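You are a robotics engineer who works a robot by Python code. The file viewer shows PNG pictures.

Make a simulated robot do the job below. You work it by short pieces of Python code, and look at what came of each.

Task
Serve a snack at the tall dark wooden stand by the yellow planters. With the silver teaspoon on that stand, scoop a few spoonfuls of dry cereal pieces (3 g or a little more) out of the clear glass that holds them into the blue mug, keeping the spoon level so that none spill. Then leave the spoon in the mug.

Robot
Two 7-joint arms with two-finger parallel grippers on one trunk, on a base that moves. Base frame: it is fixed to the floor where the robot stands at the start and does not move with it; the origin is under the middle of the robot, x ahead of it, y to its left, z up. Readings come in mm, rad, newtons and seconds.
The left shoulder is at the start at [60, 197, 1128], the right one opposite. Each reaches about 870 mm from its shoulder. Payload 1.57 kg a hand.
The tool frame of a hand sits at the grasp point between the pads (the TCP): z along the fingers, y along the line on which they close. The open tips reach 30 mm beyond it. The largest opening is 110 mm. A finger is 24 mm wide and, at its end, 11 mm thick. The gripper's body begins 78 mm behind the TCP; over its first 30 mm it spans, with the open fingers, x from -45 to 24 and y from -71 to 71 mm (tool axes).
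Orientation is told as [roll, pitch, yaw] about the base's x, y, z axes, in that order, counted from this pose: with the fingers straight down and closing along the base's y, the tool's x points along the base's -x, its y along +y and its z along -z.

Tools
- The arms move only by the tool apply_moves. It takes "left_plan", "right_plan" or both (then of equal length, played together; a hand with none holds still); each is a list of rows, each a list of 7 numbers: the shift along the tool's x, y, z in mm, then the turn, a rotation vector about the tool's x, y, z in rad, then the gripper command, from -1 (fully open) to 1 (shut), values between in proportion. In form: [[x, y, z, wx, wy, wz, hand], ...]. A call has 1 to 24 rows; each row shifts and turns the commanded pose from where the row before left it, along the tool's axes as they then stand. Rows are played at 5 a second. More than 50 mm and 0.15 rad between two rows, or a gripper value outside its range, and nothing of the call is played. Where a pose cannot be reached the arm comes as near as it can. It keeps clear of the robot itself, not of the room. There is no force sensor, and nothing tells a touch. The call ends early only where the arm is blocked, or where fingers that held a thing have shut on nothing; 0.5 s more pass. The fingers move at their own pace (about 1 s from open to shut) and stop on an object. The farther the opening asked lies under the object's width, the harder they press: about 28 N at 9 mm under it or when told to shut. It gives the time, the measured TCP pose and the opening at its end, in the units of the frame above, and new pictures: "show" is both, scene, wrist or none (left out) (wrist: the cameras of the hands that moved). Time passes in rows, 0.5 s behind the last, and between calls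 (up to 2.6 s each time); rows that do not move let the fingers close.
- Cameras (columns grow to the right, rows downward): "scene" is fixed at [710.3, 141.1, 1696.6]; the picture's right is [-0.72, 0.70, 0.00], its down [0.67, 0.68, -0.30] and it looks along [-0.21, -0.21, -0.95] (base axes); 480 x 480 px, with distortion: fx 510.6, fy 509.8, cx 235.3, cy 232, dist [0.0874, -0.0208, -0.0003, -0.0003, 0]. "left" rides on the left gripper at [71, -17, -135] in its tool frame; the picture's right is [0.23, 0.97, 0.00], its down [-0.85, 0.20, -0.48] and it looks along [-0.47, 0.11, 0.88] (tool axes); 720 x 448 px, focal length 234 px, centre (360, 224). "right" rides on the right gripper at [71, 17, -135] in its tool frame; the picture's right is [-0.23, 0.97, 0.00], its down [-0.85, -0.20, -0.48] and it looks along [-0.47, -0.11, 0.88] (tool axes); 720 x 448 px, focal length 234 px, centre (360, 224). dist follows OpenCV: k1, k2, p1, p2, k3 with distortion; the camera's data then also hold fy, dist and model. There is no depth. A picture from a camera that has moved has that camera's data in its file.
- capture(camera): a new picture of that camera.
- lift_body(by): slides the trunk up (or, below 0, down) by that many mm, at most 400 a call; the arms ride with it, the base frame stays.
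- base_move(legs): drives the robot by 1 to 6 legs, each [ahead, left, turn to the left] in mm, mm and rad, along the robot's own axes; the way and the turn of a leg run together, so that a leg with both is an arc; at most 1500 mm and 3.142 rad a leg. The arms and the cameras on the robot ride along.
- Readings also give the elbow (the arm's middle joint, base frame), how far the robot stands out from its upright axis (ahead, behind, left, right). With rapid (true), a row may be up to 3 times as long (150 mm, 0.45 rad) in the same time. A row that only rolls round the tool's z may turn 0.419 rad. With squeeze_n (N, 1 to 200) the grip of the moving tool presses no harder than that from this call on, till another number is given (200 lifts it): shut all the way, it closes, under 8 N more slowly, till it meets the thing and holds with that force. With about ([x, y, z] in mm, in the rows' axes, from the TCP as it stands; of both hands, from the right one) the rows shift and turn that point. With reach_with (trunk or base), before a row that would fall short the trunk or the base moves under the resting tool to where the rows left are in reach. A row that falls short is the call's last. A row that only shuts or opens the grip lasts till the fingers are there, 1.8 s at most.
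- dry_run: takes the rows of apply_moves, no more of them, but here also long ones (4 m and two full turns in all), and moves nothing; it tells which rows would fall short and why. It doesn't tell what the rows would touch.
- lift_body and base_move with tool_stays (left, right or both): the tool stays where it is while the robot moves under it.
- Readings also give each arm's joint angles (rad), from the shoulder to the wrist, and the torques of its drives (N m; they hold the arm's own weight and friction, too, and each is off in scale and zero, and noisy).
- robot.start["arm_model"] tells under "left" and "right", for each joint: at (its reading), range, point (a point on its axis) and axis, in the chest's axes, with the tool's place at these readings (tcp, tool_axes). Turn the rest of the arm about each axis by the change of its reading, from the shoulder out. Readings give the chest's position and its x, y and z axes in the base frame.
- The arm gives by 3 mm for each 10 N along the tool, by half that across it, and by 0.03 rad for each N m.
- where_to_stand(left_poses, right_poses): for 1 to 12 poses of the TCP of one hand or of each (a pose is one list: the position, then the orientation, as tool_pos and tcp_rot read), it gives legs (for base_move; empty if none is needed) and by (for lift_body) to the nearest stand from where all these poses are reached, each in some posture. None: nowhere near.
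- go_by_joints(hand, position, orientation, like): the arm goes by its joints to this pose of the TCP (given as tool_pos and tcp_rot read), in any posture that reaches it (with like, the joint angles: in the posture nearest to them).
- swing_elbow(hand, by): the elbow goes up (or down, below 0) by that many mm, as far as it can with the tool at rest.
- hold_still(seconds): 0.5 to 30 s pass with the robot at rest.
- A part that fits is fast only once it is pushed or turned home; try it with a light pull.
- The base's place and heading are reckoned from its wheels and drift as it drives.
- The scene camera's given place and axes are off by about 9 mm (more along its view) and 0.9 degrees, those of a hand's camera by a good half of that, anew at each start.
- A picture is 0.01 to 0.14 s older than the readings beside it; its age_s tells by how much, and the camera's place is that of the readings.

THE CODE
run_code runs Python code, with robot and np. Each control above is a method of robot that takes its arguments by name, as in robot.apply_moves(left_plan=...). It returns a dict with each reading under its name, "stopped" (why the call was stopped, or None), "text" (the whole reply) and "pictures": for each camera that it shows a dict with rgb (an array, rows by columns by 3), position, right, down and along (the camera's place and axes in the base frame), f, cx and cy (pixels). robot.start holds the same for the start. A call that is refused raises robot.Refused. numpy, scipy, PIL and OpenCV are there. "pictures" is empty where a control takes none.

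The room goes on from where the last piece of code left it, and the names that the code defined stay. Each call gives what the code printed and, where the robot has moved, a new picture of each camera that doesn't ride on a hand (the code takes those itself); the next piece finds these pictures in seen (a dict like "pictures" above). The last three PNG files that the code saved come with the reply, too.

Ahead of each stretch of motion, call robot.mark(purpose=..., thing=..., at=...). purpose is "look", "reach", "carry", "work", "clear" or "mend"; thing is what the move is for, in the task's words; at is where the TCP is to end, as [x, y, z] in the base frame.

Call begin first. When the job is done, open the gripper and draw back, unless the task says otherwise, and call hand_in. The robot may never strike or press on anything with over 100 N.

Request:
begin()

```text
The code runs in /workdir/runs/start0.
t: 0.0
left_tool_pos: [561.9, 274.1, 1111.1]
left_tcp_rot: [0.0, 0.001, 0.0]
left_opening: 110.0
left_joint angles: [0.124, 0.553, -0.047, 1.19, 0.026, 1.396, -0.168]
left_joint torques: [0.83, -18.67, -0.58, -3.46, 0.0, 0.23, 0.06]
left_elbow: [252.5, 222.9, 1374.3]
right_tool_pos: [413.9, -178.2, 1116.9]
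right_tcp_rot: [-0.001, 0.001, 0.0]
right_opening: 109.8
right_joint angles: [0.103, 0.044, 0.161, 1.887, -0.007, 1.211, 0.059]
right_joint torques: [0.07, -8.24, -0.1, -6.43, -0.01, 0.01, -0.02]
right_elbow: [108.9, -198.3, 1436.6]
trunk travel left (down, up): [-623.0, 367.0]
robot x, y, heading: [0.8, -0.4, 0.001]
stands out: [606.0, 289.0, 345.0, 270.0]
chest position: [1.7, 0.2, 1126.6]
chest axes: [[1.0, 0.0, -0.0021], [0.0, 1.0, -0.0003], [0.0021, 0.0003, 1.0]]
at 0 s; pictures: scene
```

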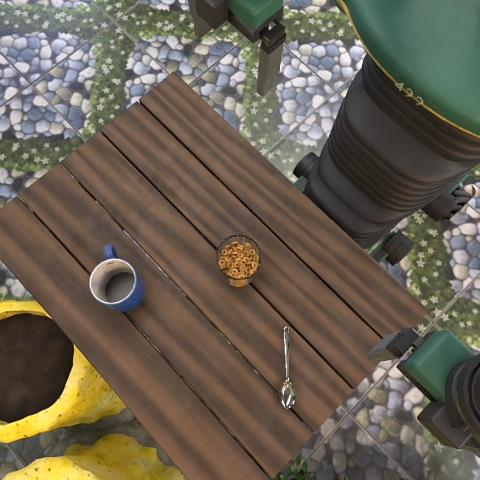

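```python
from PIL import Image
import cv2
print(robot.start.keys())
print(robot.start['arm_model'])
P={}
for c in ['scene','left','right']:
    r=robot.capture(camera=c)
    p=r['pictures'][c]; P[c]=p
    print(c,{k:v for k,v in p.items() if k!='rgb'})
    im=Image.fromarray(p['rgb'])
    im=im.resize((im.width*2,im.height*2),Image.LANCZOS)
    im.save(c+'.png')
print(r['text'])
```

```text
dict_keys(['stopped', 'text', 't', 'left_tool_pos', 'left_tcp_rot', 'left_opening', 'left_joint angles', 'left_joint torques', 'left_elbow', 'right_tool_pos', 'right_tcp_rot', 'right_opening', 'right_joint angles', 'right_joint torques', 'right_elbow', 'trunk travel left (down, up)', 'robot x, y, heading', 'stands out', 'chest position', 'chest axes', 'pictures', 'arm_model'])
{'left': {'at': [0.12374, 0.55344, -0.04712, 1.19049, 0.02531, 1.39696, -0.16808], 'range': [[-2.25147, 2.25147], [-0.31416, 2.70526], [-2.56563, 2.56563], [0.03491, 2.56563], [-2.86234, 2.86234], [-2.00713, 2.00713], [-3.00197, 3.00197]], 'point': [[57.8, 196.9, -98.9], [57.6, 196.9, 1.1], [106.0, 202.9, 80.5], [248.8, 222.3, 247.2], [351.1, 238.8, 265.3], [555.5, 273.4, 229.6], [555.7, 273.5, 159.6]], 'axis': [[-0.0021, -0.0003, 1.0], [-0.1234, 0.9924, 0.0], [-0.5199, -0.0646, -0.8518], [-0.163, 0.9863, 0.0247], [-0.9716, -0.1649, 0.1697], [-0.1673, 0.9859, -0.0002], [-0.0032, -0.0003, 1.0]], 'slides': [False, False, False, False, False, False, False], 'tcp': [556.3, 273.5, -13.4], 'tool_axes': [[-1.0, 0.0, -0.0032], [0.0, 1.0, 0.0003], [0.0032, 0.0003, -1.0]]}, 'right': {'at': [0.10315, 0.04363, 0.1604, 1.886, -0.00733, 1.21143, 0.05952], 'range': [[-2.25147, 2.25147], [-0.31416, 2.70526], [-2.56563, 2.56563], [0.03491, 2.56563], [-2.86234, 2.86234], [-2.00713, 2.00713], [-3.00197, 3.00197]], 'point': [[57.8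, -197.5, -99.0], [57.6, -197.5, 1.0], [61.4, -198.0, 94.1], [105.8, -197.0, 309.9], [210.8, -190.9, 308.7], [407.6, -179.1, 235.3], [407.8, -179.1, 165.3]], 'axis': [[0.0021, 0.0003, -1.0], [0.1029, 0.9947, 0.0005], [0.0412, -0.0048, 0.9991], [-0.0572, 0.9983, 0.0071], [0.9356, 0.0561, -0.3486], [-0.0597, 0.9982, 0.0003], [0.0032, 0.0005, -1.0]], 'slides': [False, False, False, False, False, False, False], 'tcp': [408.4, -179.0, -7.7], 'tool_axes': [[-1.0, -0.0002, -0.0032], [-0.0002, 1.0, 0.0005], [0.0032, 0.0005, -1.0]]}}
scene {'position': array([ 710.3,  141.1, 1696.6]), 'right': array([-0.7168,  0.6973,  0.    ]), 'down': array([ 0.6656,  0.6843, -0.2979]), 'along': array([-0.2077, -0.2136, -0.9546]), 'f': 510.6, 'cx': 235.3, 'cy': 232.0, 'fy': 509.8, 'dist': array([ 0.0874, -0.0208, -0.0003, -0.0003,  0.    ]), 'model': 'radial', 'age_s': 0.04}
left {'position': array([ 489.4,  257.9, 1244.3]), 'right': array([-2.274e-01,  9.739e-01,  3.000e-04]), 'down': array([0.8556, 0.1996, 0.4775]), 'along': array([ 0.4649,  0.1089, -0.8786]), 'f': 234.3, 'cx': 360.0, 'cy': 224.0, 'age_s': 0.044}
right {'position': array([ 342.6, -159.3, 1250.7]), 'right': array([ 0.2283,  0.9736, -0.0016]), 'down': array([ 0.8556, -0.1999,  0.4773]), 'along': array([ 0.4644, -0.1103, -0.8788]), 'f': 234.3, 'cx': 360.0, 'cy': 224.0, 'age_s': 0.051}
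taken
at 0 s; pictures: scene.png, left.png, right.png
```

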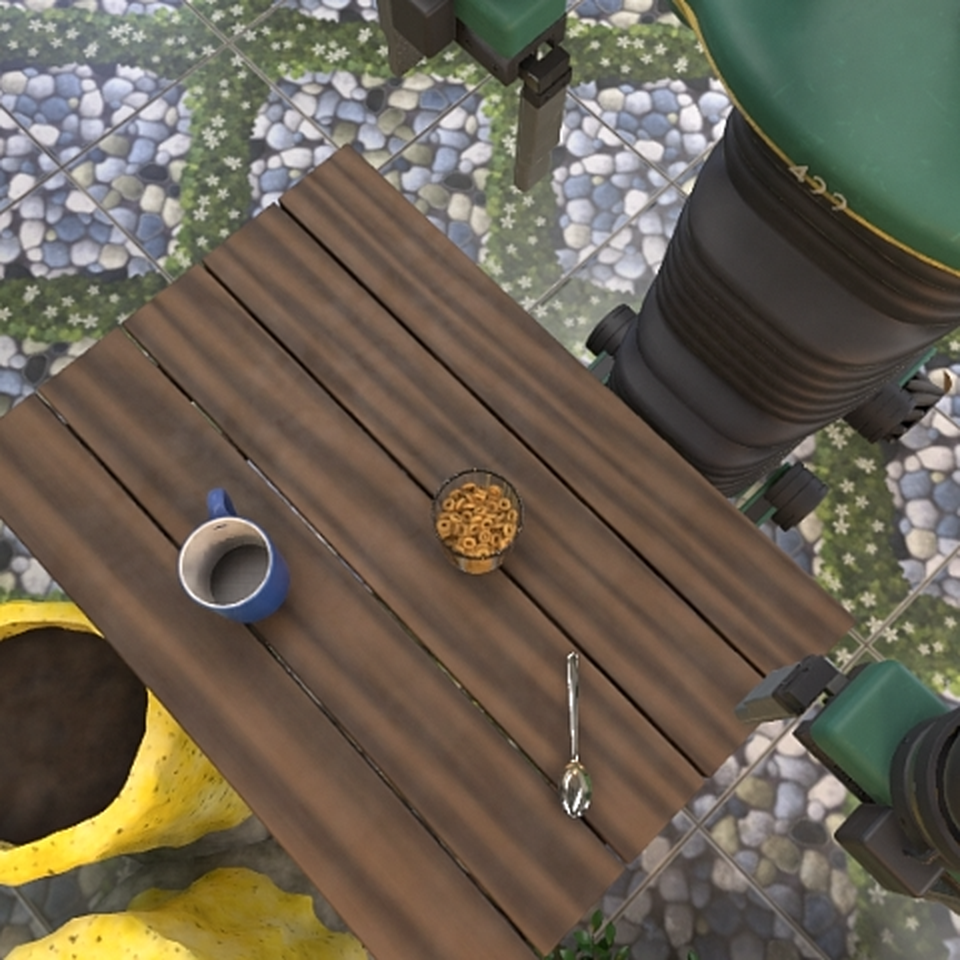

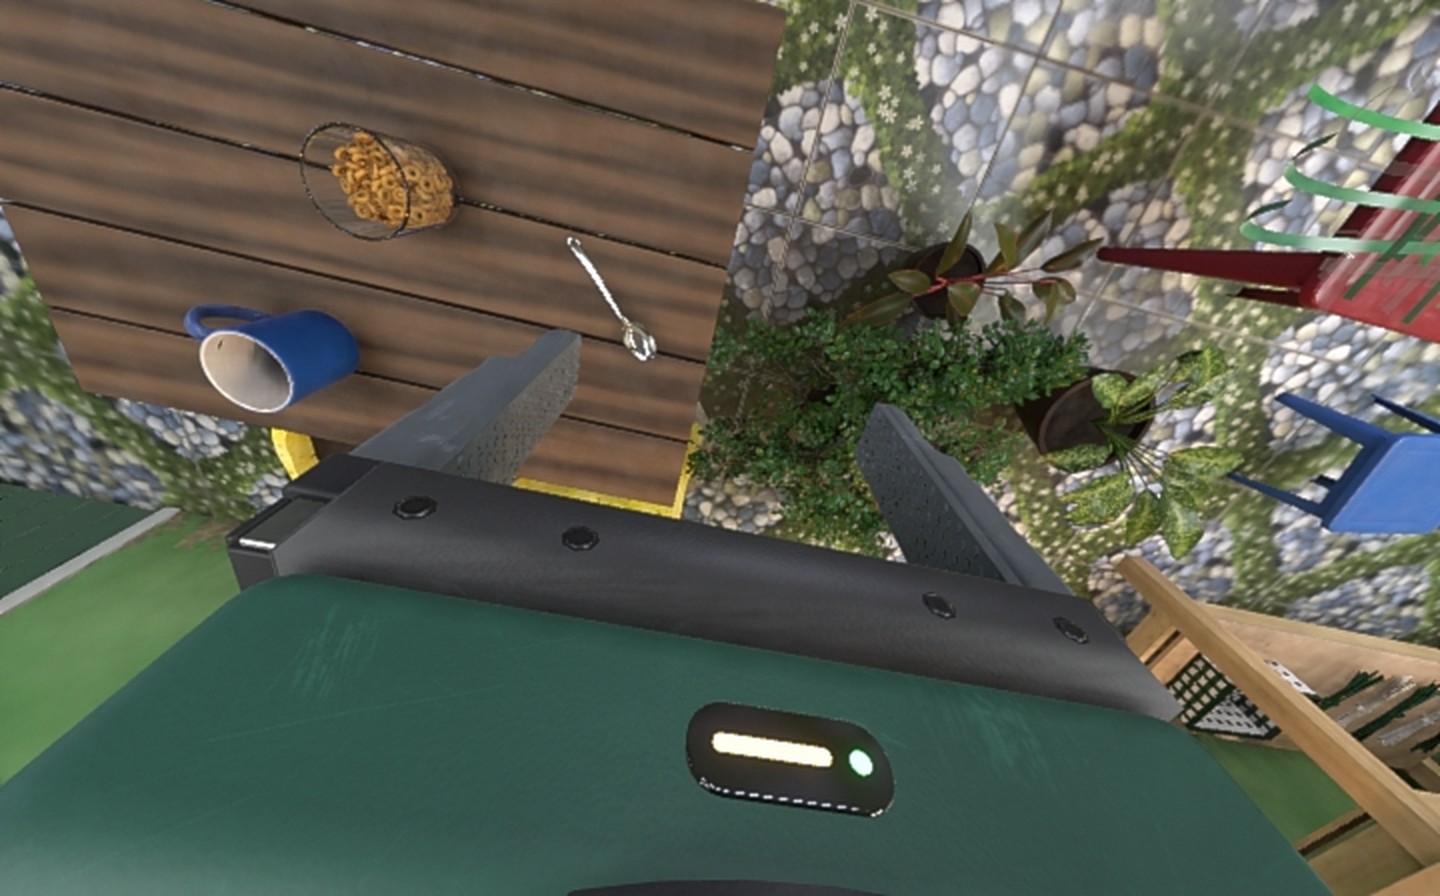

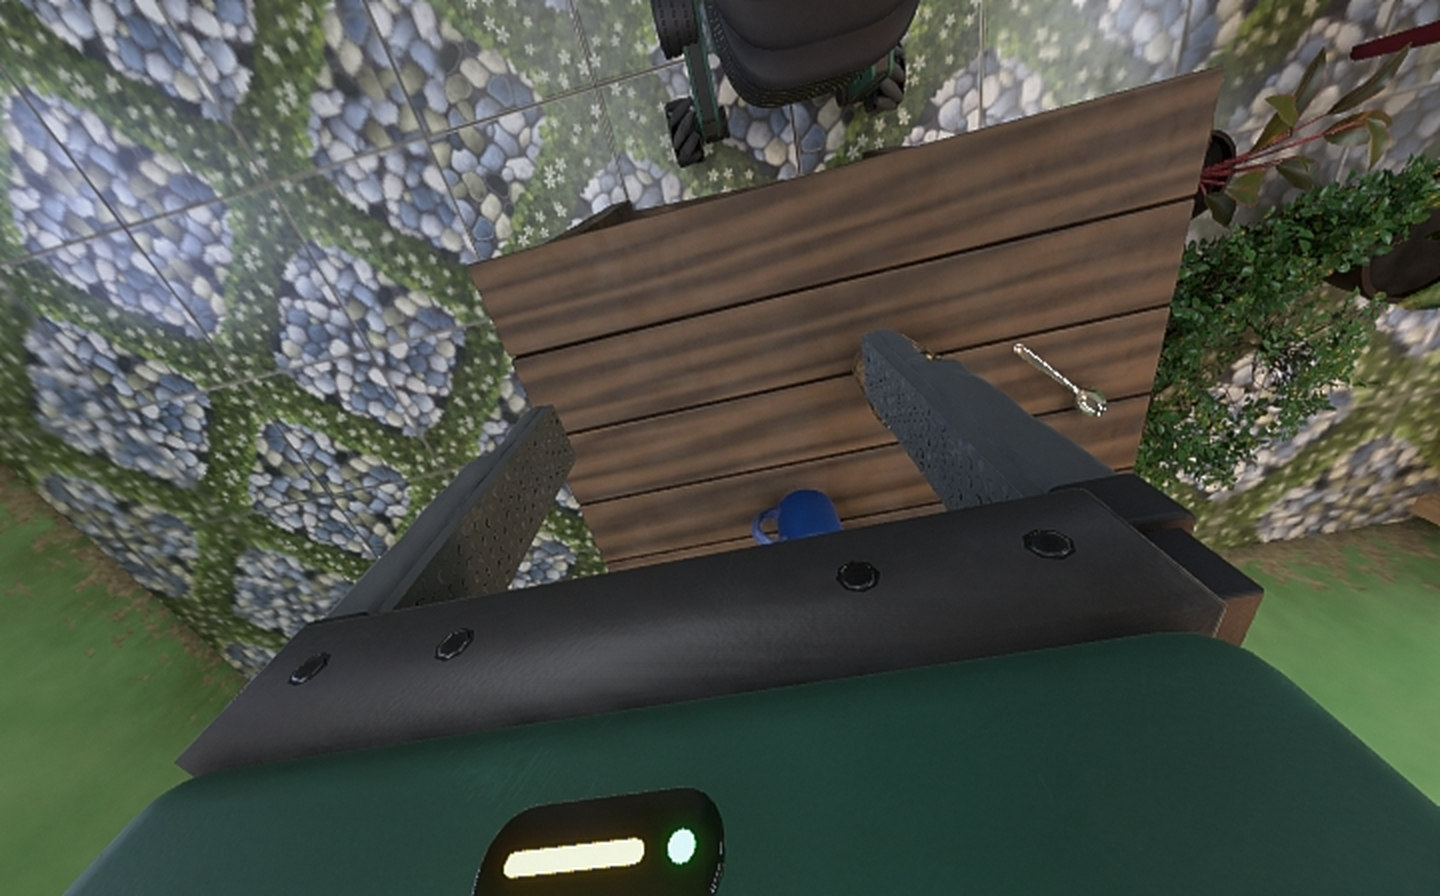

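```python
from PIL import ImageDraw
def crop(p,box,s=8,name=None,grid=10):
    rgb=p['rgb'] if isinstance(p,dict) else p
    x0,y0,x1,y1=box
    im=Image.fromarray(rgb).crop(box).resize(((x1-x0)*s,(y1-y0)*s),Image.BICUBIC)
    d=ImageDraw.Draw(im)
    if grid:
        for x in range((x0+grid-1)//grid*grid,x1,grid):
            X=(x-x0+.5)*s; d.line([(X,0),(X,8)],fill=(255,255,0)); d.text((X+2,8),str(x),fill=(255,255,0))
        for y in range((y0+grid-1)//grid*grid,y1,grid):
            Y=(y-y0+.5)*s; d.line([(0,Y),(8,Y)],fill=(255,255,0)); d.text((10,Y-4),str(y),fill=(255,255,0))
    if name: im.save(name)
    return im
crop(P['scene'],(200,220,320,420),6,'a.png')
crop(P['left'],(130,50,350,190),6,'b.png')
crop(P['right'],(490,150,570,220),10,'c.png')
```

```text
at 0 s; pictures: a.png, b.png, c.png
```

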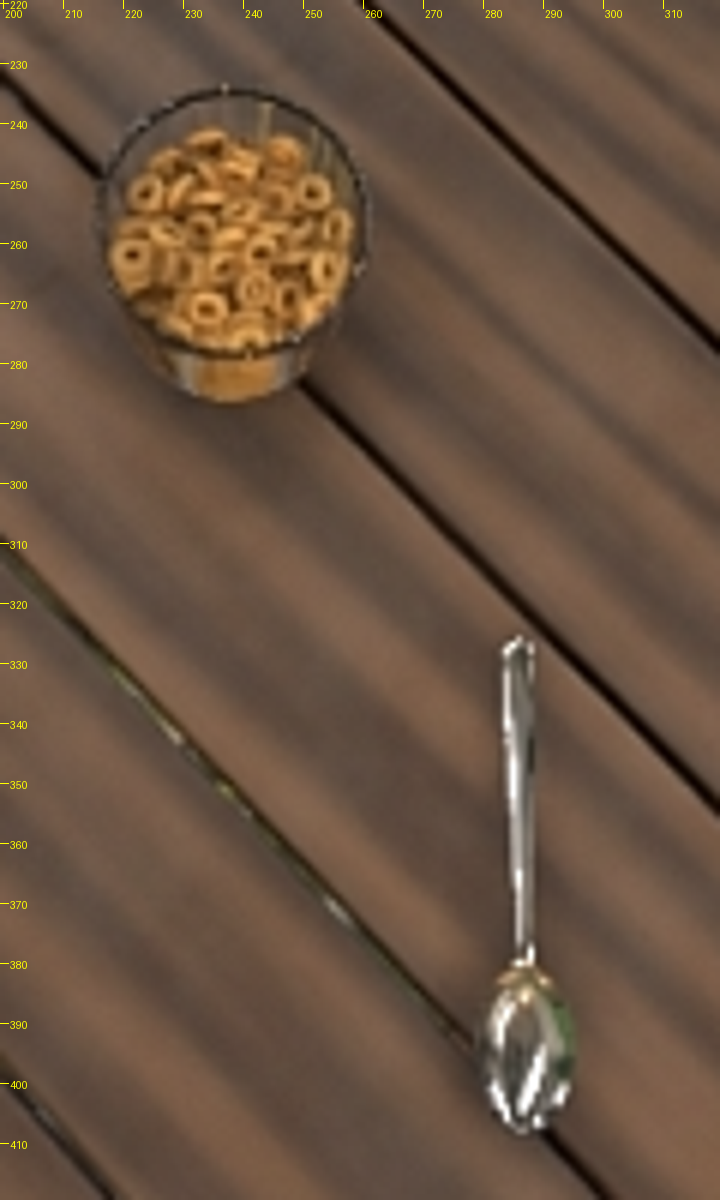

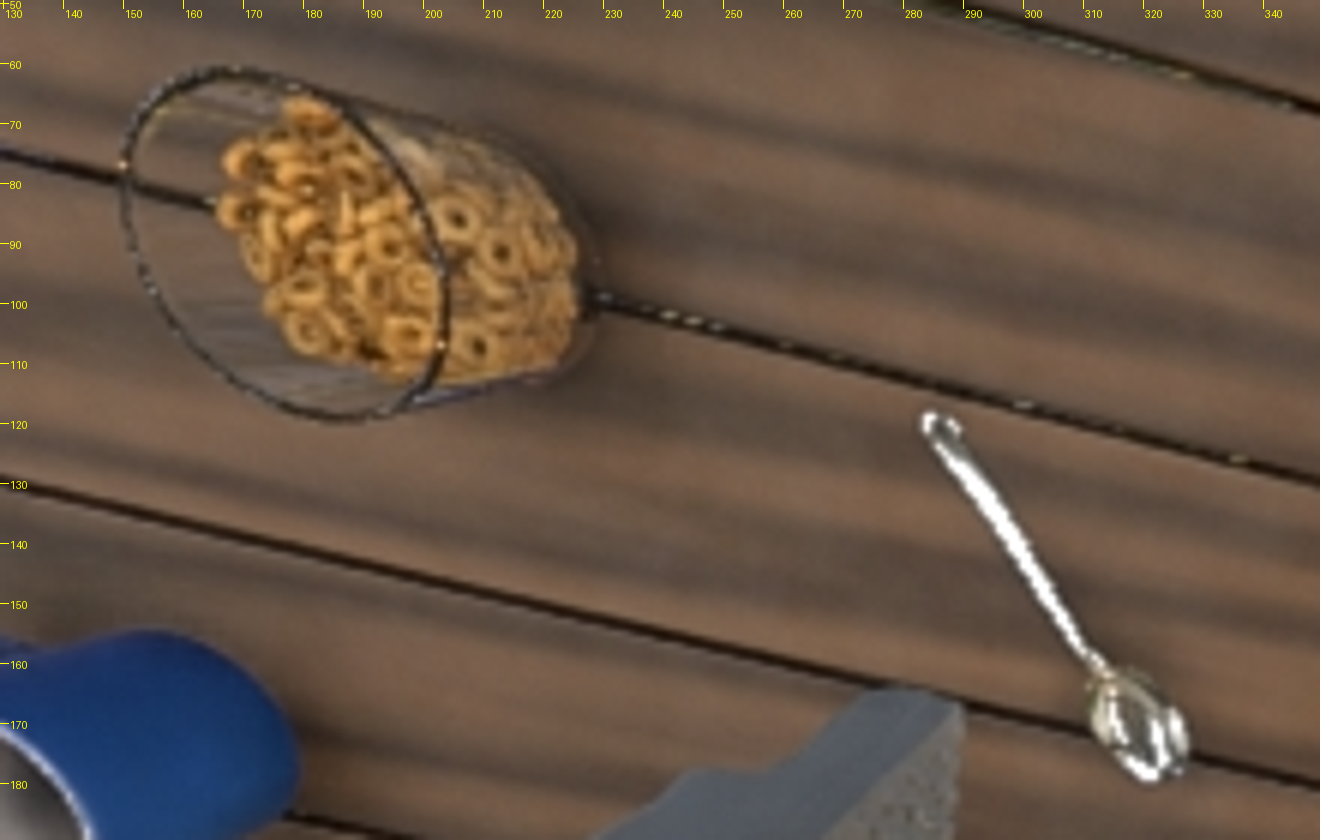

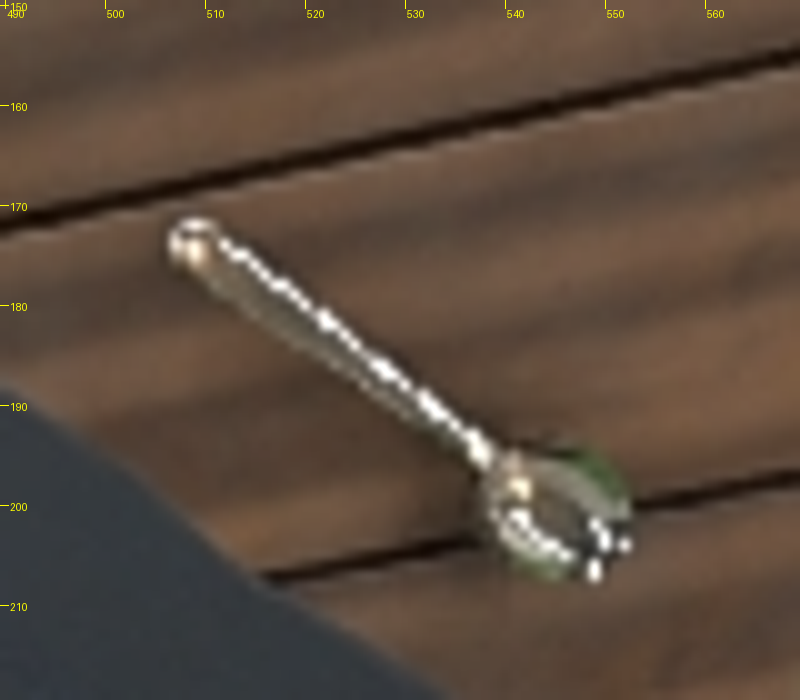

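```python
from scipy.spatial.transform import Rotation as Rot
from scipy.optimize import least_squares
np.set_printoptions(precision=3,suppress=True,linewidth=150)
def Kd(p):
    K=np.array([[p['f'],0,p['cx']],[0,p.get('fy',p['f']),p['cy']],[0,0,1.]])
    return K,np.array(p.get('dist',np.zeros(5)),float)
def Rc(p): return np.array([p['right'],p['down'],p['along']],float).T
def ray(p,uv):
    K,d=Kd(p); n=cv2.undistortPoints(np.array([[uv]],float),K,d)[0,0]
    v=Rc(p)@np.array([n[0],n[1],1]); return np.array(p['position'],float),v/np.linalg.norm(v)
def proj(p,X):
    K,d=Kd(p); X=np.atleast_2d(X).astype(float); c=(X-p['position'])@Rc(p)
    return cv2.projectPoints(c,np.zeros(3),np.zeros(3),K,d)[0][:,0]
def tri(obs):
    A=np.zeros((3,3));b=np.zeros(3);rs=[ray(p,uv) for p,uv in obs]
    for o,v in rs:
        M=np.eye(3)-np.outer(v,v);A+=M;b+=M@o
    X=np.linalg.solve(A,b)
    return X,[round(float(np.linalg.norm(np.cross(X-o,v))),1) for o,v in rs]
def onz(p,uv,z):
    o,v=ray(p,uv); return o+v*(z-o[2])/v[2]
S,L,Rr=P['scene'],P['left'],P['right']
for n,a,b,c in [('end',(285.8,325.3),(284.3,118.3),(507.2,172.3)),('tip',(287.3,408.5),(323.8,179.3),(551.5,206.3)),('neck',(286.8,380),(313,161),(538.5,195.5))]:
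    print(n,tri([(S,a),(L,b),(Rr,c)]),tri([(L,b),(Rr,c)]),tri([(S,a),(L,b)]))
crop(P['scene'],(70,230,170,330),8,'a.png')
crop(P['left'],(80,135,200,220),8,'b.png')
crop(P['left'],(300,0,420,270),4,'c.png')
```

```text
end (array([560.203, 122.297, 740.588]), [1.4, 0.9, 1.0]) (array([559.126, 122.23 , 742.182]), [0.2, 0.2]) (array([560.522, 121.419, 737.189]), [0.8, 0.8])
tip (array([661.758, 220.427, 752.796]), [3.0, 3.3, 1.1]) (array([658.437, 217.932, 757.359]), [0.1, 0.1]) (array([662.586, 220.022, 749.253]), [3.0, 3.0])
neck (array([628.57 , 189.875, 749.276]), [1.9, 1.5, 1.3]) (array([626.587, 189.363, 751.931]), [0.1, 0.1]) (array([629.453, 189.085, 743.147]), [1.0, 1.0])
at 0 s; pictures: a.png, b.png, c.png
```

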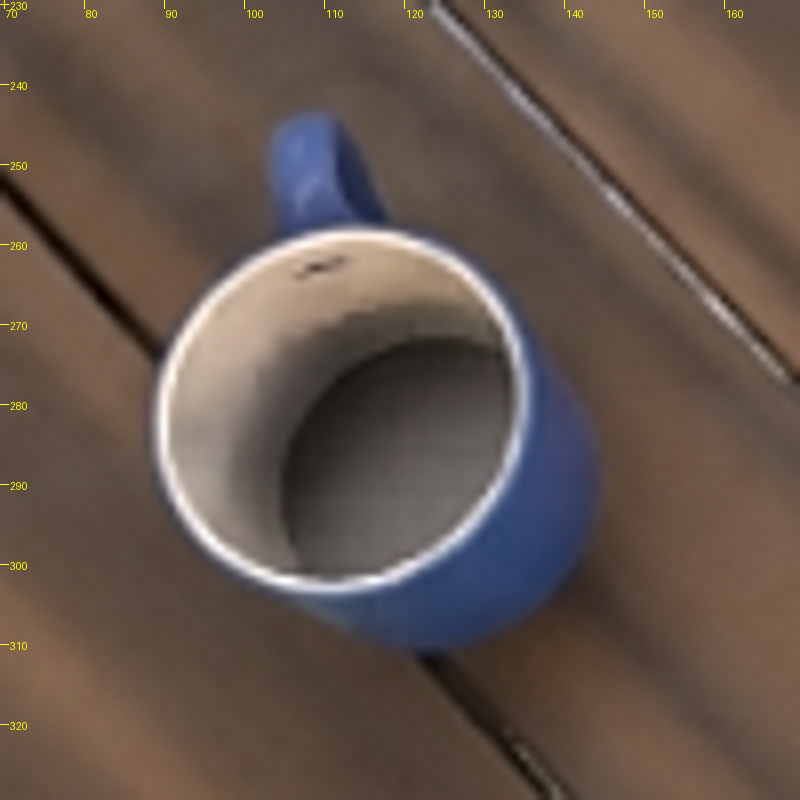

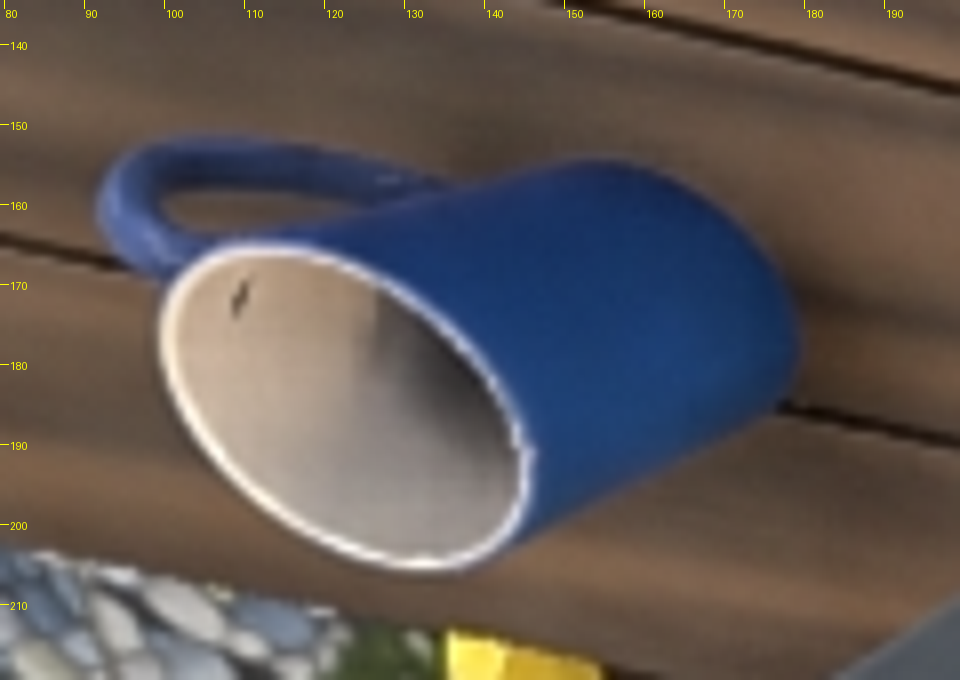

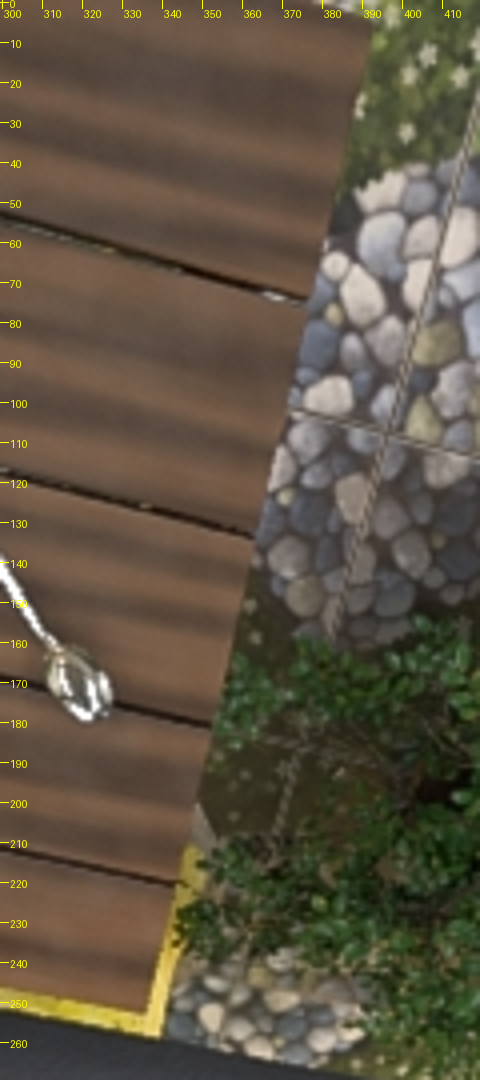

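```python
crop(P['scene'],(250,290,440,480),5,'a.png')
crop(P['right'],(550,20,630,250),5,'b.png')
crop(P['right'],(220,115,330,300),5,'c.png')
def c2p(box,s,pts): return [((x/s)+box[0]-.5,(y/s)+box[1]-.5) for x,y in pts]
gS=c2p((200,220),6,[(232,90),(98,215),(368,222),(235,354),(140,125),(330,130),(135,315),(330,318)])
gL=c2p((130,50),6,[(235,74),(125,190),(444,300),(340,417),(160,100),(350,118),(410,195),(170,320),(240,385),(420,390)])
mS=c2p((70,230),8,[(355,234),(162,420),(523,395),(330,586),(220,290),(470,280),(210,535),(470,525)])
mL=c2p((80,135),8,[(265,248),(167,335),(527,470),(425,564),(380,283),(470,360),(215,455),(310,530)])
def fitcircle(obs,x0):
    def res(q):
        r=[]
        for p,pts in obs:
            for uv in pts:
                X=onz(p,uv,q[2]); r.append(np.hypot(X[0]-q[0],X[1]-q[1])-q[3])
        return r
    s=least_squares(res,x0); return s.x,np.abs(s.fun).max()
print('glass',fitcircle([(S,gS),(L,gL)],[560,0,830,38]))
print('mug',fitcircle([(S,mS),(L,mL)],[700,-120,830,38]))
```

```text
glass (array([548.04 , -17.983, 828.161,  39.293]), np.float64(1.7708674429443647))
mug (array([ 733.591, -139.082,  825.974,   38.108]), np.float64(1.6276192524470403))
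at 0 s; pictures: a.png, b.png, c.png
```

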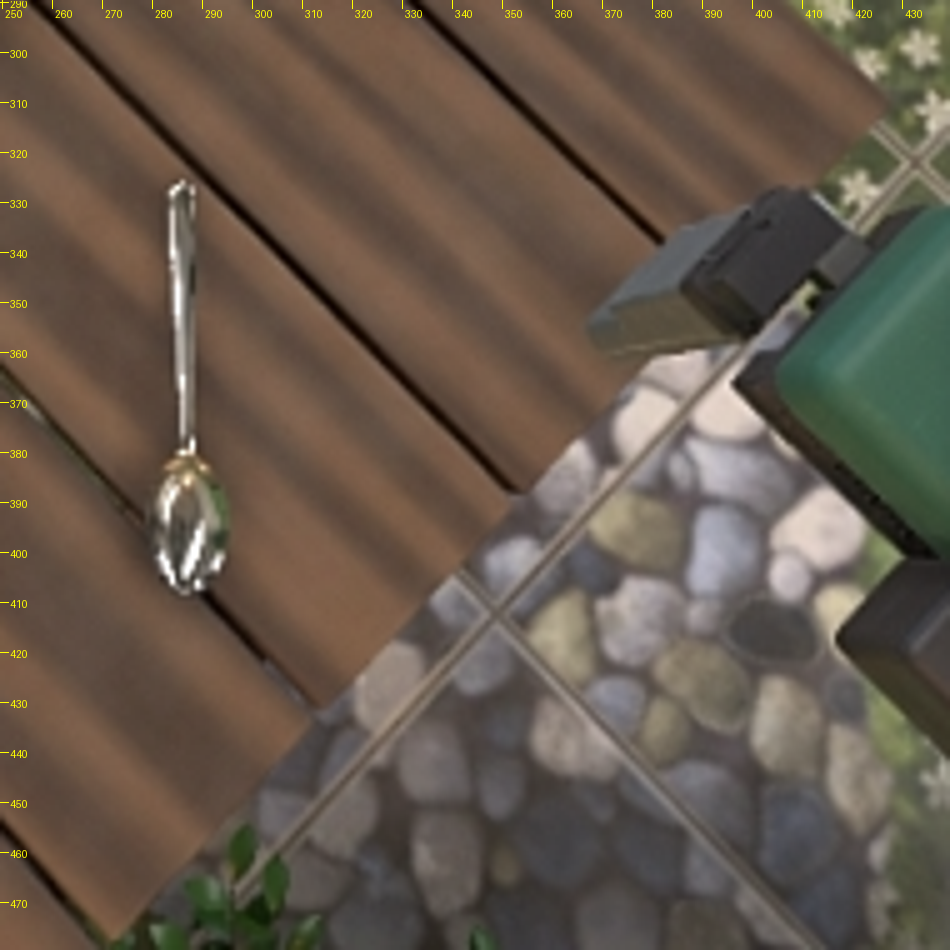

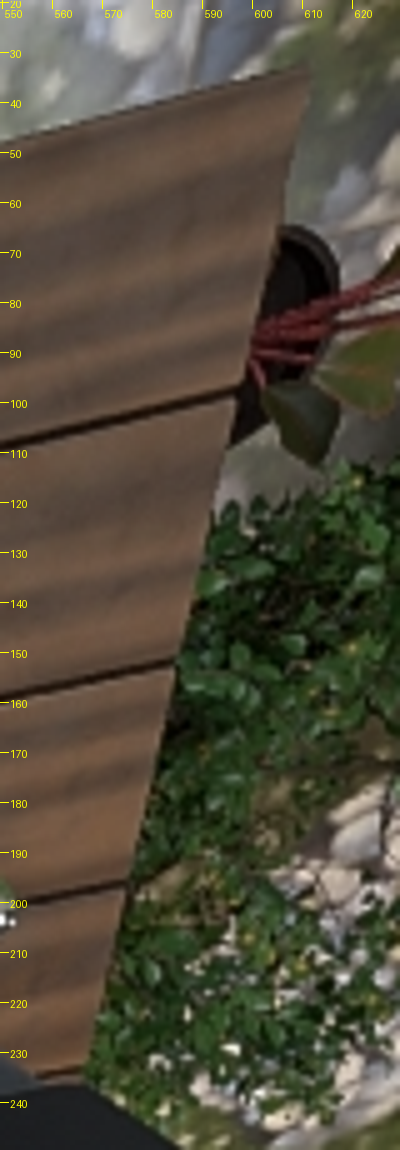

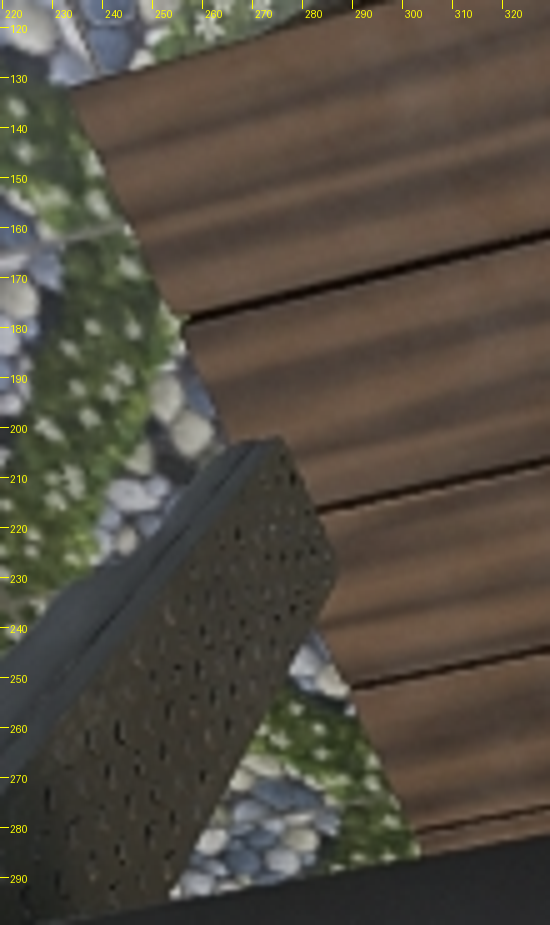

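```python
tabobs=[{'S':(427.5,310.5),'L':(392.5,6.5),'R':(611,33.8)},
{'L':(376,74.5),'R':(597,97.8)},
{'S':(353.5,388),'L':(363,133.7),'R':(584.7,152)},
{'S':(313,431.5),'L':(352.5,180.7),'R':(575,196.2)},
{'S':(270.5,477.5),'L':(344,220.5),'R':(566.5,233.7)},
{'S':(173.3,71.5),'R':(233.5,132.3)},
{'S':(138.7,100.8),'R':(257,178.8)},
{'S':(61,162.3),'R':(290,252.2)},
{'S':(18,195),'R':(302.5,281),'L':(25.5,153.5)}]
C={'S':S,'L':L,'R':Rr}
for o in tabobs: print(tri([(C[k],v) for k,v in o.items()]))
def corr(p,q):
    p=dict(p);R=Rot.from_rotvec(q[3:6]).as_matrix()
    p['position']=np.array(p['position'])+q[:3]
    for k in ['right','down','along']: p[k]=R@p[k]
    return p
free=[{'S':(285.8,325.3),'L':(284.3,118.3),'R':(507.2,172.3)},{'S':(286.8,380),'L':(313,161),'R':(538.5,195.5)},{'S':(287.3,408.5),'L':(323.8,179.3),'R':(551.5,206.3)},{'S':(109.3,262.8),'L':(109.5,171.7)}]
def unpack(x):
    return {k:corr(C[k],x[6*i:6*i+6]) for i,k in enumerate('SLR')}
def res(x):
    cs=unpack(x);r=[]
    for i,(a,b) in enumerate([(6,.010),(3,.006),(3,.006)]):
        r+=list(x[6*i:6*i+3]/a)+list(x[6*i+3:6*i+6]/b)
    z=x[18];j=19
    for o in tabobs:
        X=np.r_[x[j:j+2],z];j+=2
        for k,v in o.items(): r+=list((proj(cs[k],X)[0]-v)/.6)
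    for o in free:
        X=x[j:j+3];j+=3
        for k,v in o.items(): r+=list((proj(cs[k],X)[0]-v)/.6)
    for ob in ([('S',gS),('L',gL)],[('S',mS),('L',mL)]):
        q=x[j:j+4];j+=4
        for k,pts in ob:
            for uv in pts:
                X=onz(cs[k],uv,q[2]); r.append((np.hypot(X[0]-q[0],X[1]-q[1])-q[3])/.8)
    return r
x0=np.r_[np.zeros(18),740,np.concatenate([tri([(C[k],v) for k,v in o.items()])[0][:2] for o in tabobs]),np.concatenate([tri([(C[k],v) for k,v in o.items()])[0] for o in free]),548,-18,828,39,733,-139,826,38]
s=least_squares(res,x0,x_scale='jac')
x=s.x;print(x[:18].reshape(3,6),x[18],x[19:37].reshape(-1,2),x[37:49].reshape(-1,3),x[49:],s.cost)
print(np.sqrt(np.diag(np.linalg.inv(s.jac.T@s.jac)))[18:])
CS=unpack(x);qS=x[:6].copy()
```

```text
(array([350.565, 282.898, 737.16 ]), [2.5, 2.5, 2.3])
(array([447.842, 278.479, 743.358]), [0.7, 0.7])
(array([552.76 , 280.493, 739.221]), [1.6, 1.5, 1.1])
(array([655.771, 280.342, 738.058]), [2.2, 2.1, 1.5])
(array([759.845, 280.192, 736.977]), [2.2, 2.3, 1.6])
(array([ 345.532, -425.632,  741.299]), [0.4, 0.4])
(array([ 446.692, -421.01 ,  743.779]), [0.5, 0.5])
(array([ 652.063, -423.362,  742.167]), [0.6, 0.6])
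(array([ 760.794, -430.941,  726.67 ]), [5.3, 4.4, 6.0])
[[ -7.652 -11.848  -3.057   0.007  -0.004   0.006]
 [  0.661   4.      3.076  -0.016   0.002  -0.001]
 [  1.252  -1.038  -2.311  -0.003  -0.001  -0.   ]] 740.2179468434014 [[ 350.473  276.132]
 [ 448.039  274.791]
 [ 551.344  274.596]
 [ 653.764  274.325]
 [ 756.816  273.834]
 [ 347.312 -428.43 ]
 [ 448.048 -424.936]
 [ 652.535 -426.1  ]
 [ 756.927 -426.831]] [[ 559.074  116.675  743.781]
 [ 626.936  184.167  751.927]
 [ 660.044  215.165  754.835]
 [ 714.958 -171.527  823.738]] [ 547.433  -22.377  834.037   39.257  730.791 -139.015  838.644   37.68 ] 24.546888352915158
[5.584 3.05  3.156 2.88  3.153 3.037 3.126 3.472 3.183 4.099 3.282 3.368 5.622 3.287 5.578 3.962 5.66  4.542 5.747 2.946 2.614 5.587 3.237 2.779
 5.646 3.423 2.904 5.696 3.714 3.86  5.332 2.701 2.748 4.885 0.397 3.676 3.394 4.797 0.393]
at 0 s; pictures: none, as the robot has not moved
```

```python
Rk=CS['R']
for n,uv in [('wheelR front',(345,82)),('wheelL front',(445,54)),('wheelR out',(334,65)),('wheelL out',(452,42)),('legR',(314,101)),('legL',(432,76)),('body front',(390,53))]:
    print(n,[onz(Rk,uv,z).round(0) for z in (0,75,200,400)])
for z in (0,150,300): print('edge shadow',z,onz(Rk,(380,94),z))
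def bright(rgb,g=.55): return (255*(rgb/255.)**g).astype(np.uint8)
crop(bright(Rr['rgb']),(250,0,490,140),5,'a.png')
crop(bright(L['rgb']),(210,150,540,300),4,'b.png')
crop(bright(S['rgb']),(270,0,480,300),4,'c.png')
```

```text
wheelR front [array([ 271., -219.,    0.]), array([ 275., -216.,   75.]), array([ 283., -210.,  200.]), array([ 294., -201.,  400.])]
wheelL front [array([270., 230.,   0.]), array([274., 207.,  75.]), array([282., 168., 200.]), array([294., 105., 400.])]
wheelR out [array([ 198., -250.,    0.]), array([ 206., -245.,   75.]), array([ 221., -236.,  200.]), array([ 244., -221.,  400.])]
wheelL out [array([234., 262.,   0.]), array([241., 236.,  75.]), array([252., 194., 200.]), array([269., 127., 400.])]
legR [array([ 312., -382.,    0.]), array([ 314., -369.,   75.]), array([ 317., -346.,  200.]), array([ 322., -311.,  400.])]
legL [array([338., 168.,   0.]), array([339., 149.,  75.]), array([339., 116., 200.]), array([340.,  63., 400.])]
body front [array([212.,  -1.,   0.]), array([220., -11.,  75.]), array([233., -27., 200.]), array([254., -52., 400.])]
edge shadow 0 [354.596 -73.082   0.   ]
edge shadow 150 [353.305 -83.566 150.   ]
edge shadow 300 [352.014 -94.05  300.   ]
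at 0 s; pictures: a.png, b.png, c.png
```

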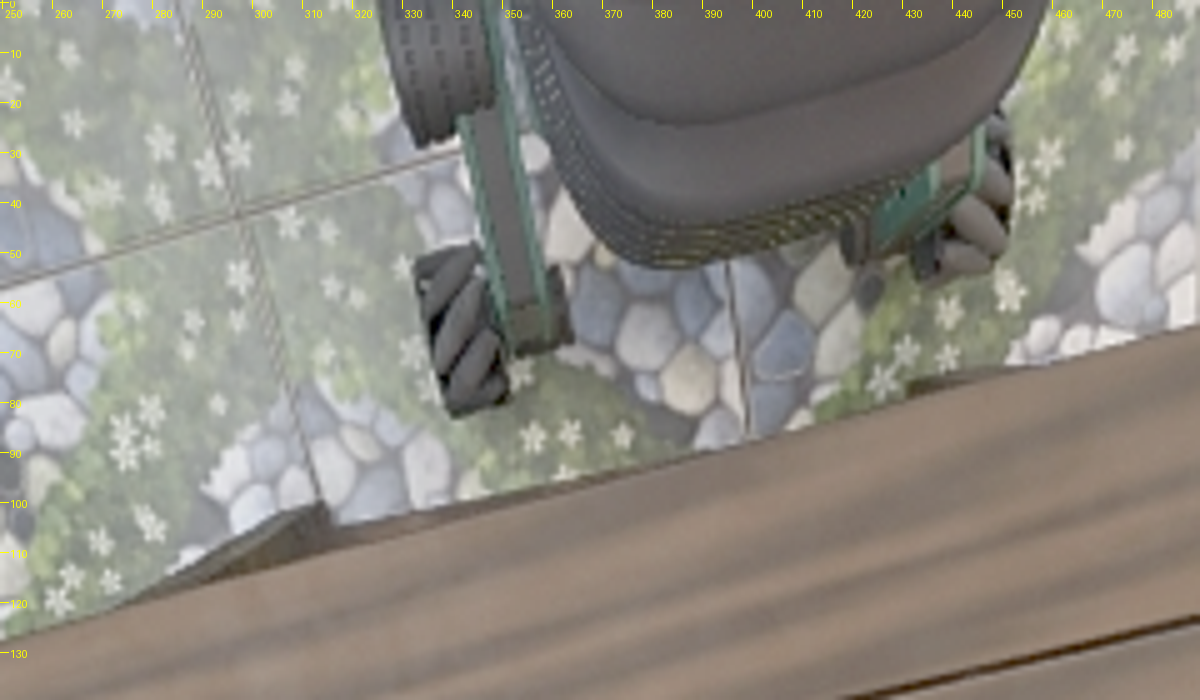

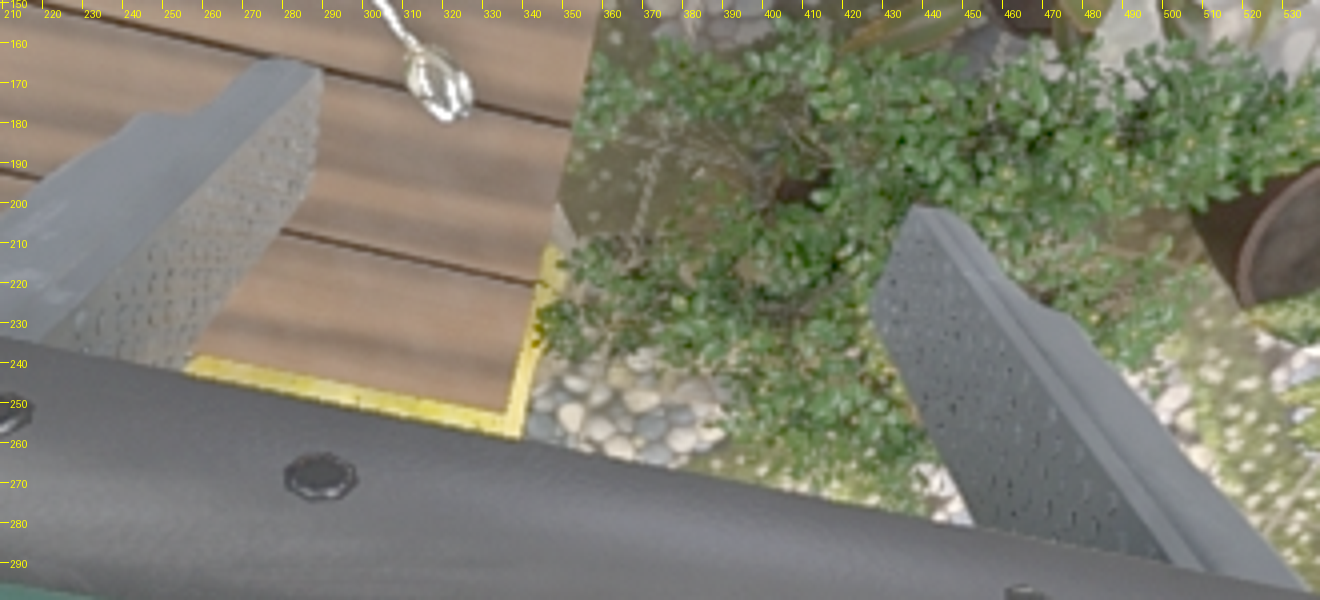

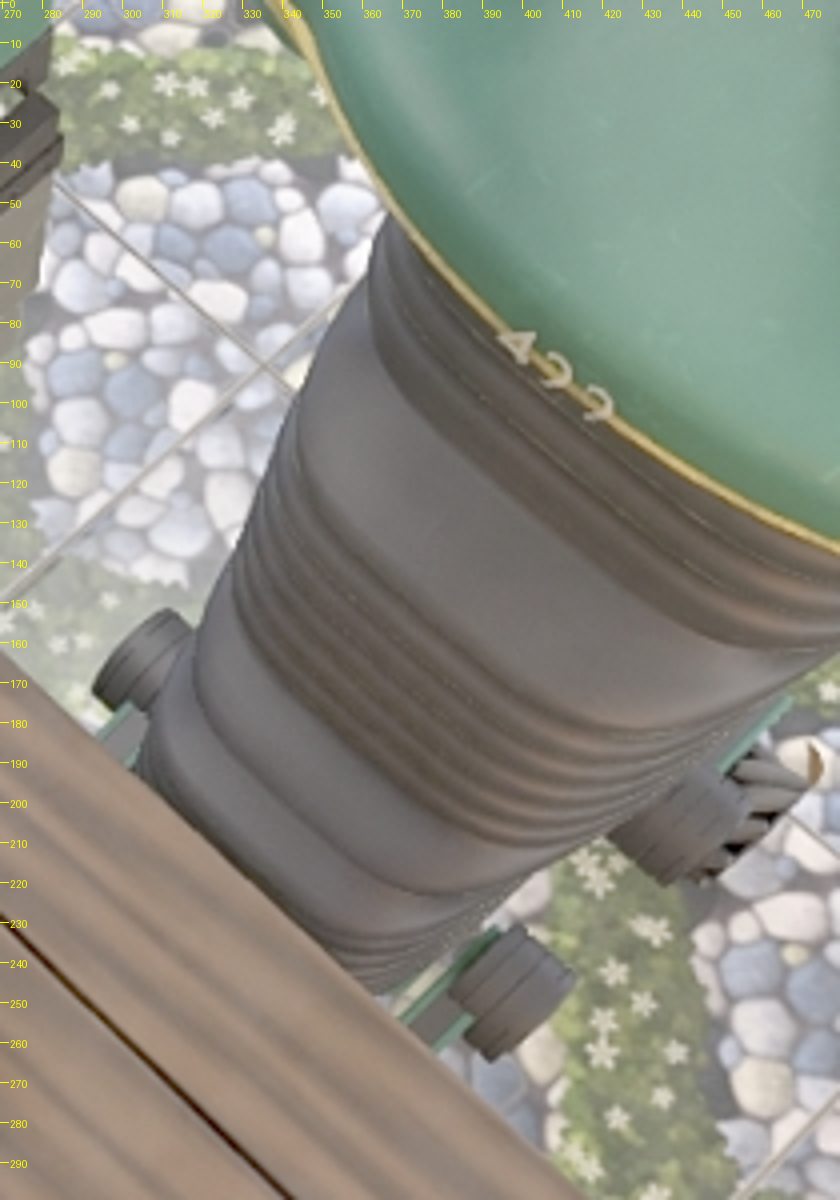

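```python
Sk,Lk=CS['S'],CS['L']
for a,b in [((233.7,270.7),(197.5,105)),((221.5,261.7),(181,104.5)),((251.5,251.3),(188.5,78.5)),((223.5,251.3),(172.5,92)),((246.5,245),(181.5,69)),((242,267.5),(199,96.5))]:
    print(tri([(Sk,a),(Lk,b)]))
R0=np.diag([-1.,1,-1])
def rpy2R(r): return Rot.from_euler('xyz',r).as_matrix()@R0
def R2rpy(R): return Rot.from_matrix(R@R0.T).as_euler('xyz')
def pose(r,h): return np.array(r[h+'_tool_pos'],float),rpy2R(r[h+'_tcp_rot'])
st=robot.start
pl,Rl=pose(st,'left')
for uv,y in [((290,166.5),-55),((289,185),-55),((286,197),-55),((256,239),-55),((225,231),-55),((437.5,201),55),((427.5,225),55),((429,233),55),((452,280),55),((500,288),55)]:
    o,v=ray(L,uv); o=np.array([71,-17,-135.]); v=Rl.T@v; print(y,(o+v*(y-o[1])/v[1]).round(1))
rad=np.radians
def spoonR(head,pitch,roll=0):
    # columns: s (handle->bowl), l (left), n (up); pitch>0 bowl down; roll>0 bowl opens to the right
    return Rot.from_euler('ZYX',[head,pitch,roll],degrees=True).as_matrix()
def toolInSpoon(al):
    a=rad(al); return np.array([[np.cos(a),0,np.sin(a)],[0,-1,0],[np.sin(a),0,-np.cos(a)]]).T
def row(p0,R0_,p1,R1,g):
    return list(R0_.T@(p1-p0))+list(Rot.from_matrix(R0_.T@R1).as_rotvec())+[g]
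def longrows(p,R,wps,g=0):
    rows=[]
    for q,Q in wps:
        rows.append([float(v) for v in row(p,R,q,Q,g)]);p,R=q,Q
    return rows
def tp(bowl,head,pitch,roll,al):
    Rs=spoonR(head,pitch,roll);Rt=Rs@toolInSpoon(al)
    corner=np.array(bowl)+Rs@np.array([-100,0,-8.])
    return corner-Rt@np.array([-12,0,30.]),Rt
for h,mid,hs,rl in [('right',-70,0,70),('right',110,60,-70),('right',110,44,-70),('left',110,10,-70)]:
  for al in (45,):
    p,R=pose(st,h)
    wps=[(p+[0,0,-80],spoonR(mid,0)@toolInSpoon(0)),tp([643,200,850],44,0,0,al),tp([643,200,750],44,0,0,al),tp([643,200,880],44,0,0,al),tp([547,-22,870],hs,70,0,al),tp([547,-22,800],hs,70,0,al),tp([560,-22,800],hs,30,0,al),tp([560,-22,860],hs,5,0,al),tp([731,-139,860],hs,5,0,al),tp([731,-139,810],hs,45,0,al),tp([731,-139,810],hs,55,rl,al),tp([731,-139,770],hs,65,rl,al)]
    r=robot.dry_run(**{h+'_plan':longrows(p,R,wps)})
    print(h,mid,hs,al,r['text'])
print(r.keys())
```

```text
(array([565.274, -15.416, 798.247]), [0.3, 0.3])
(array([570.285, -41.907, 800.713]), [0.0, 0.0])
(array([523.927, -13.957, 820.111]), [2.3, 2.3])
(array([554.084, -53.688, 800.237]), [0.3, 0.3])
(array([516.351, -32.898, 802.853]), [0.3, 0.3])
(array([550.885,  -8.882, 802.443]), [0.7, 0.7])
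-55 [ 17.7 -55.   28.7]
-55 [  3.1 -55.   30.9]
-55 [ -4.3 -55.   25. ]
-55 [ -5.  -55.  -31.3]
-55 [ 18.  -55.  -61.4]
55 [17.3 55.  26.9]
55 [-3.5 55.  26.6]
55 [-6.  55.  18.5]
55 [ -6.6  55.  -33. ]
55 [ 16.6  55.  -62.8]
right -70 0 45 every row is in reach
right 110 60 45 right hand would fall short: row 10 (row 10: the arm is stretched; short by 6.0 mm and 0.087 rad; another posture of the arm reaches the last pose; with reach_with the robot looks for a place from which the rows are in reach)
right 110 44 45 every row is in reach
left 110 10 45 left hand would fall short: row 9, 10, 11, 12 (row 9: the arm would meet the other arm; short by 135.0 mm and 0.0 rad; another posture of the arm reaches the last pose; with reach_with the robot looks for a place from which the rows are in reach)
dict_keys(['stopped', 'text', 'left hand would fall short', 'pictures'])
at 0 s; pictures: scene
```

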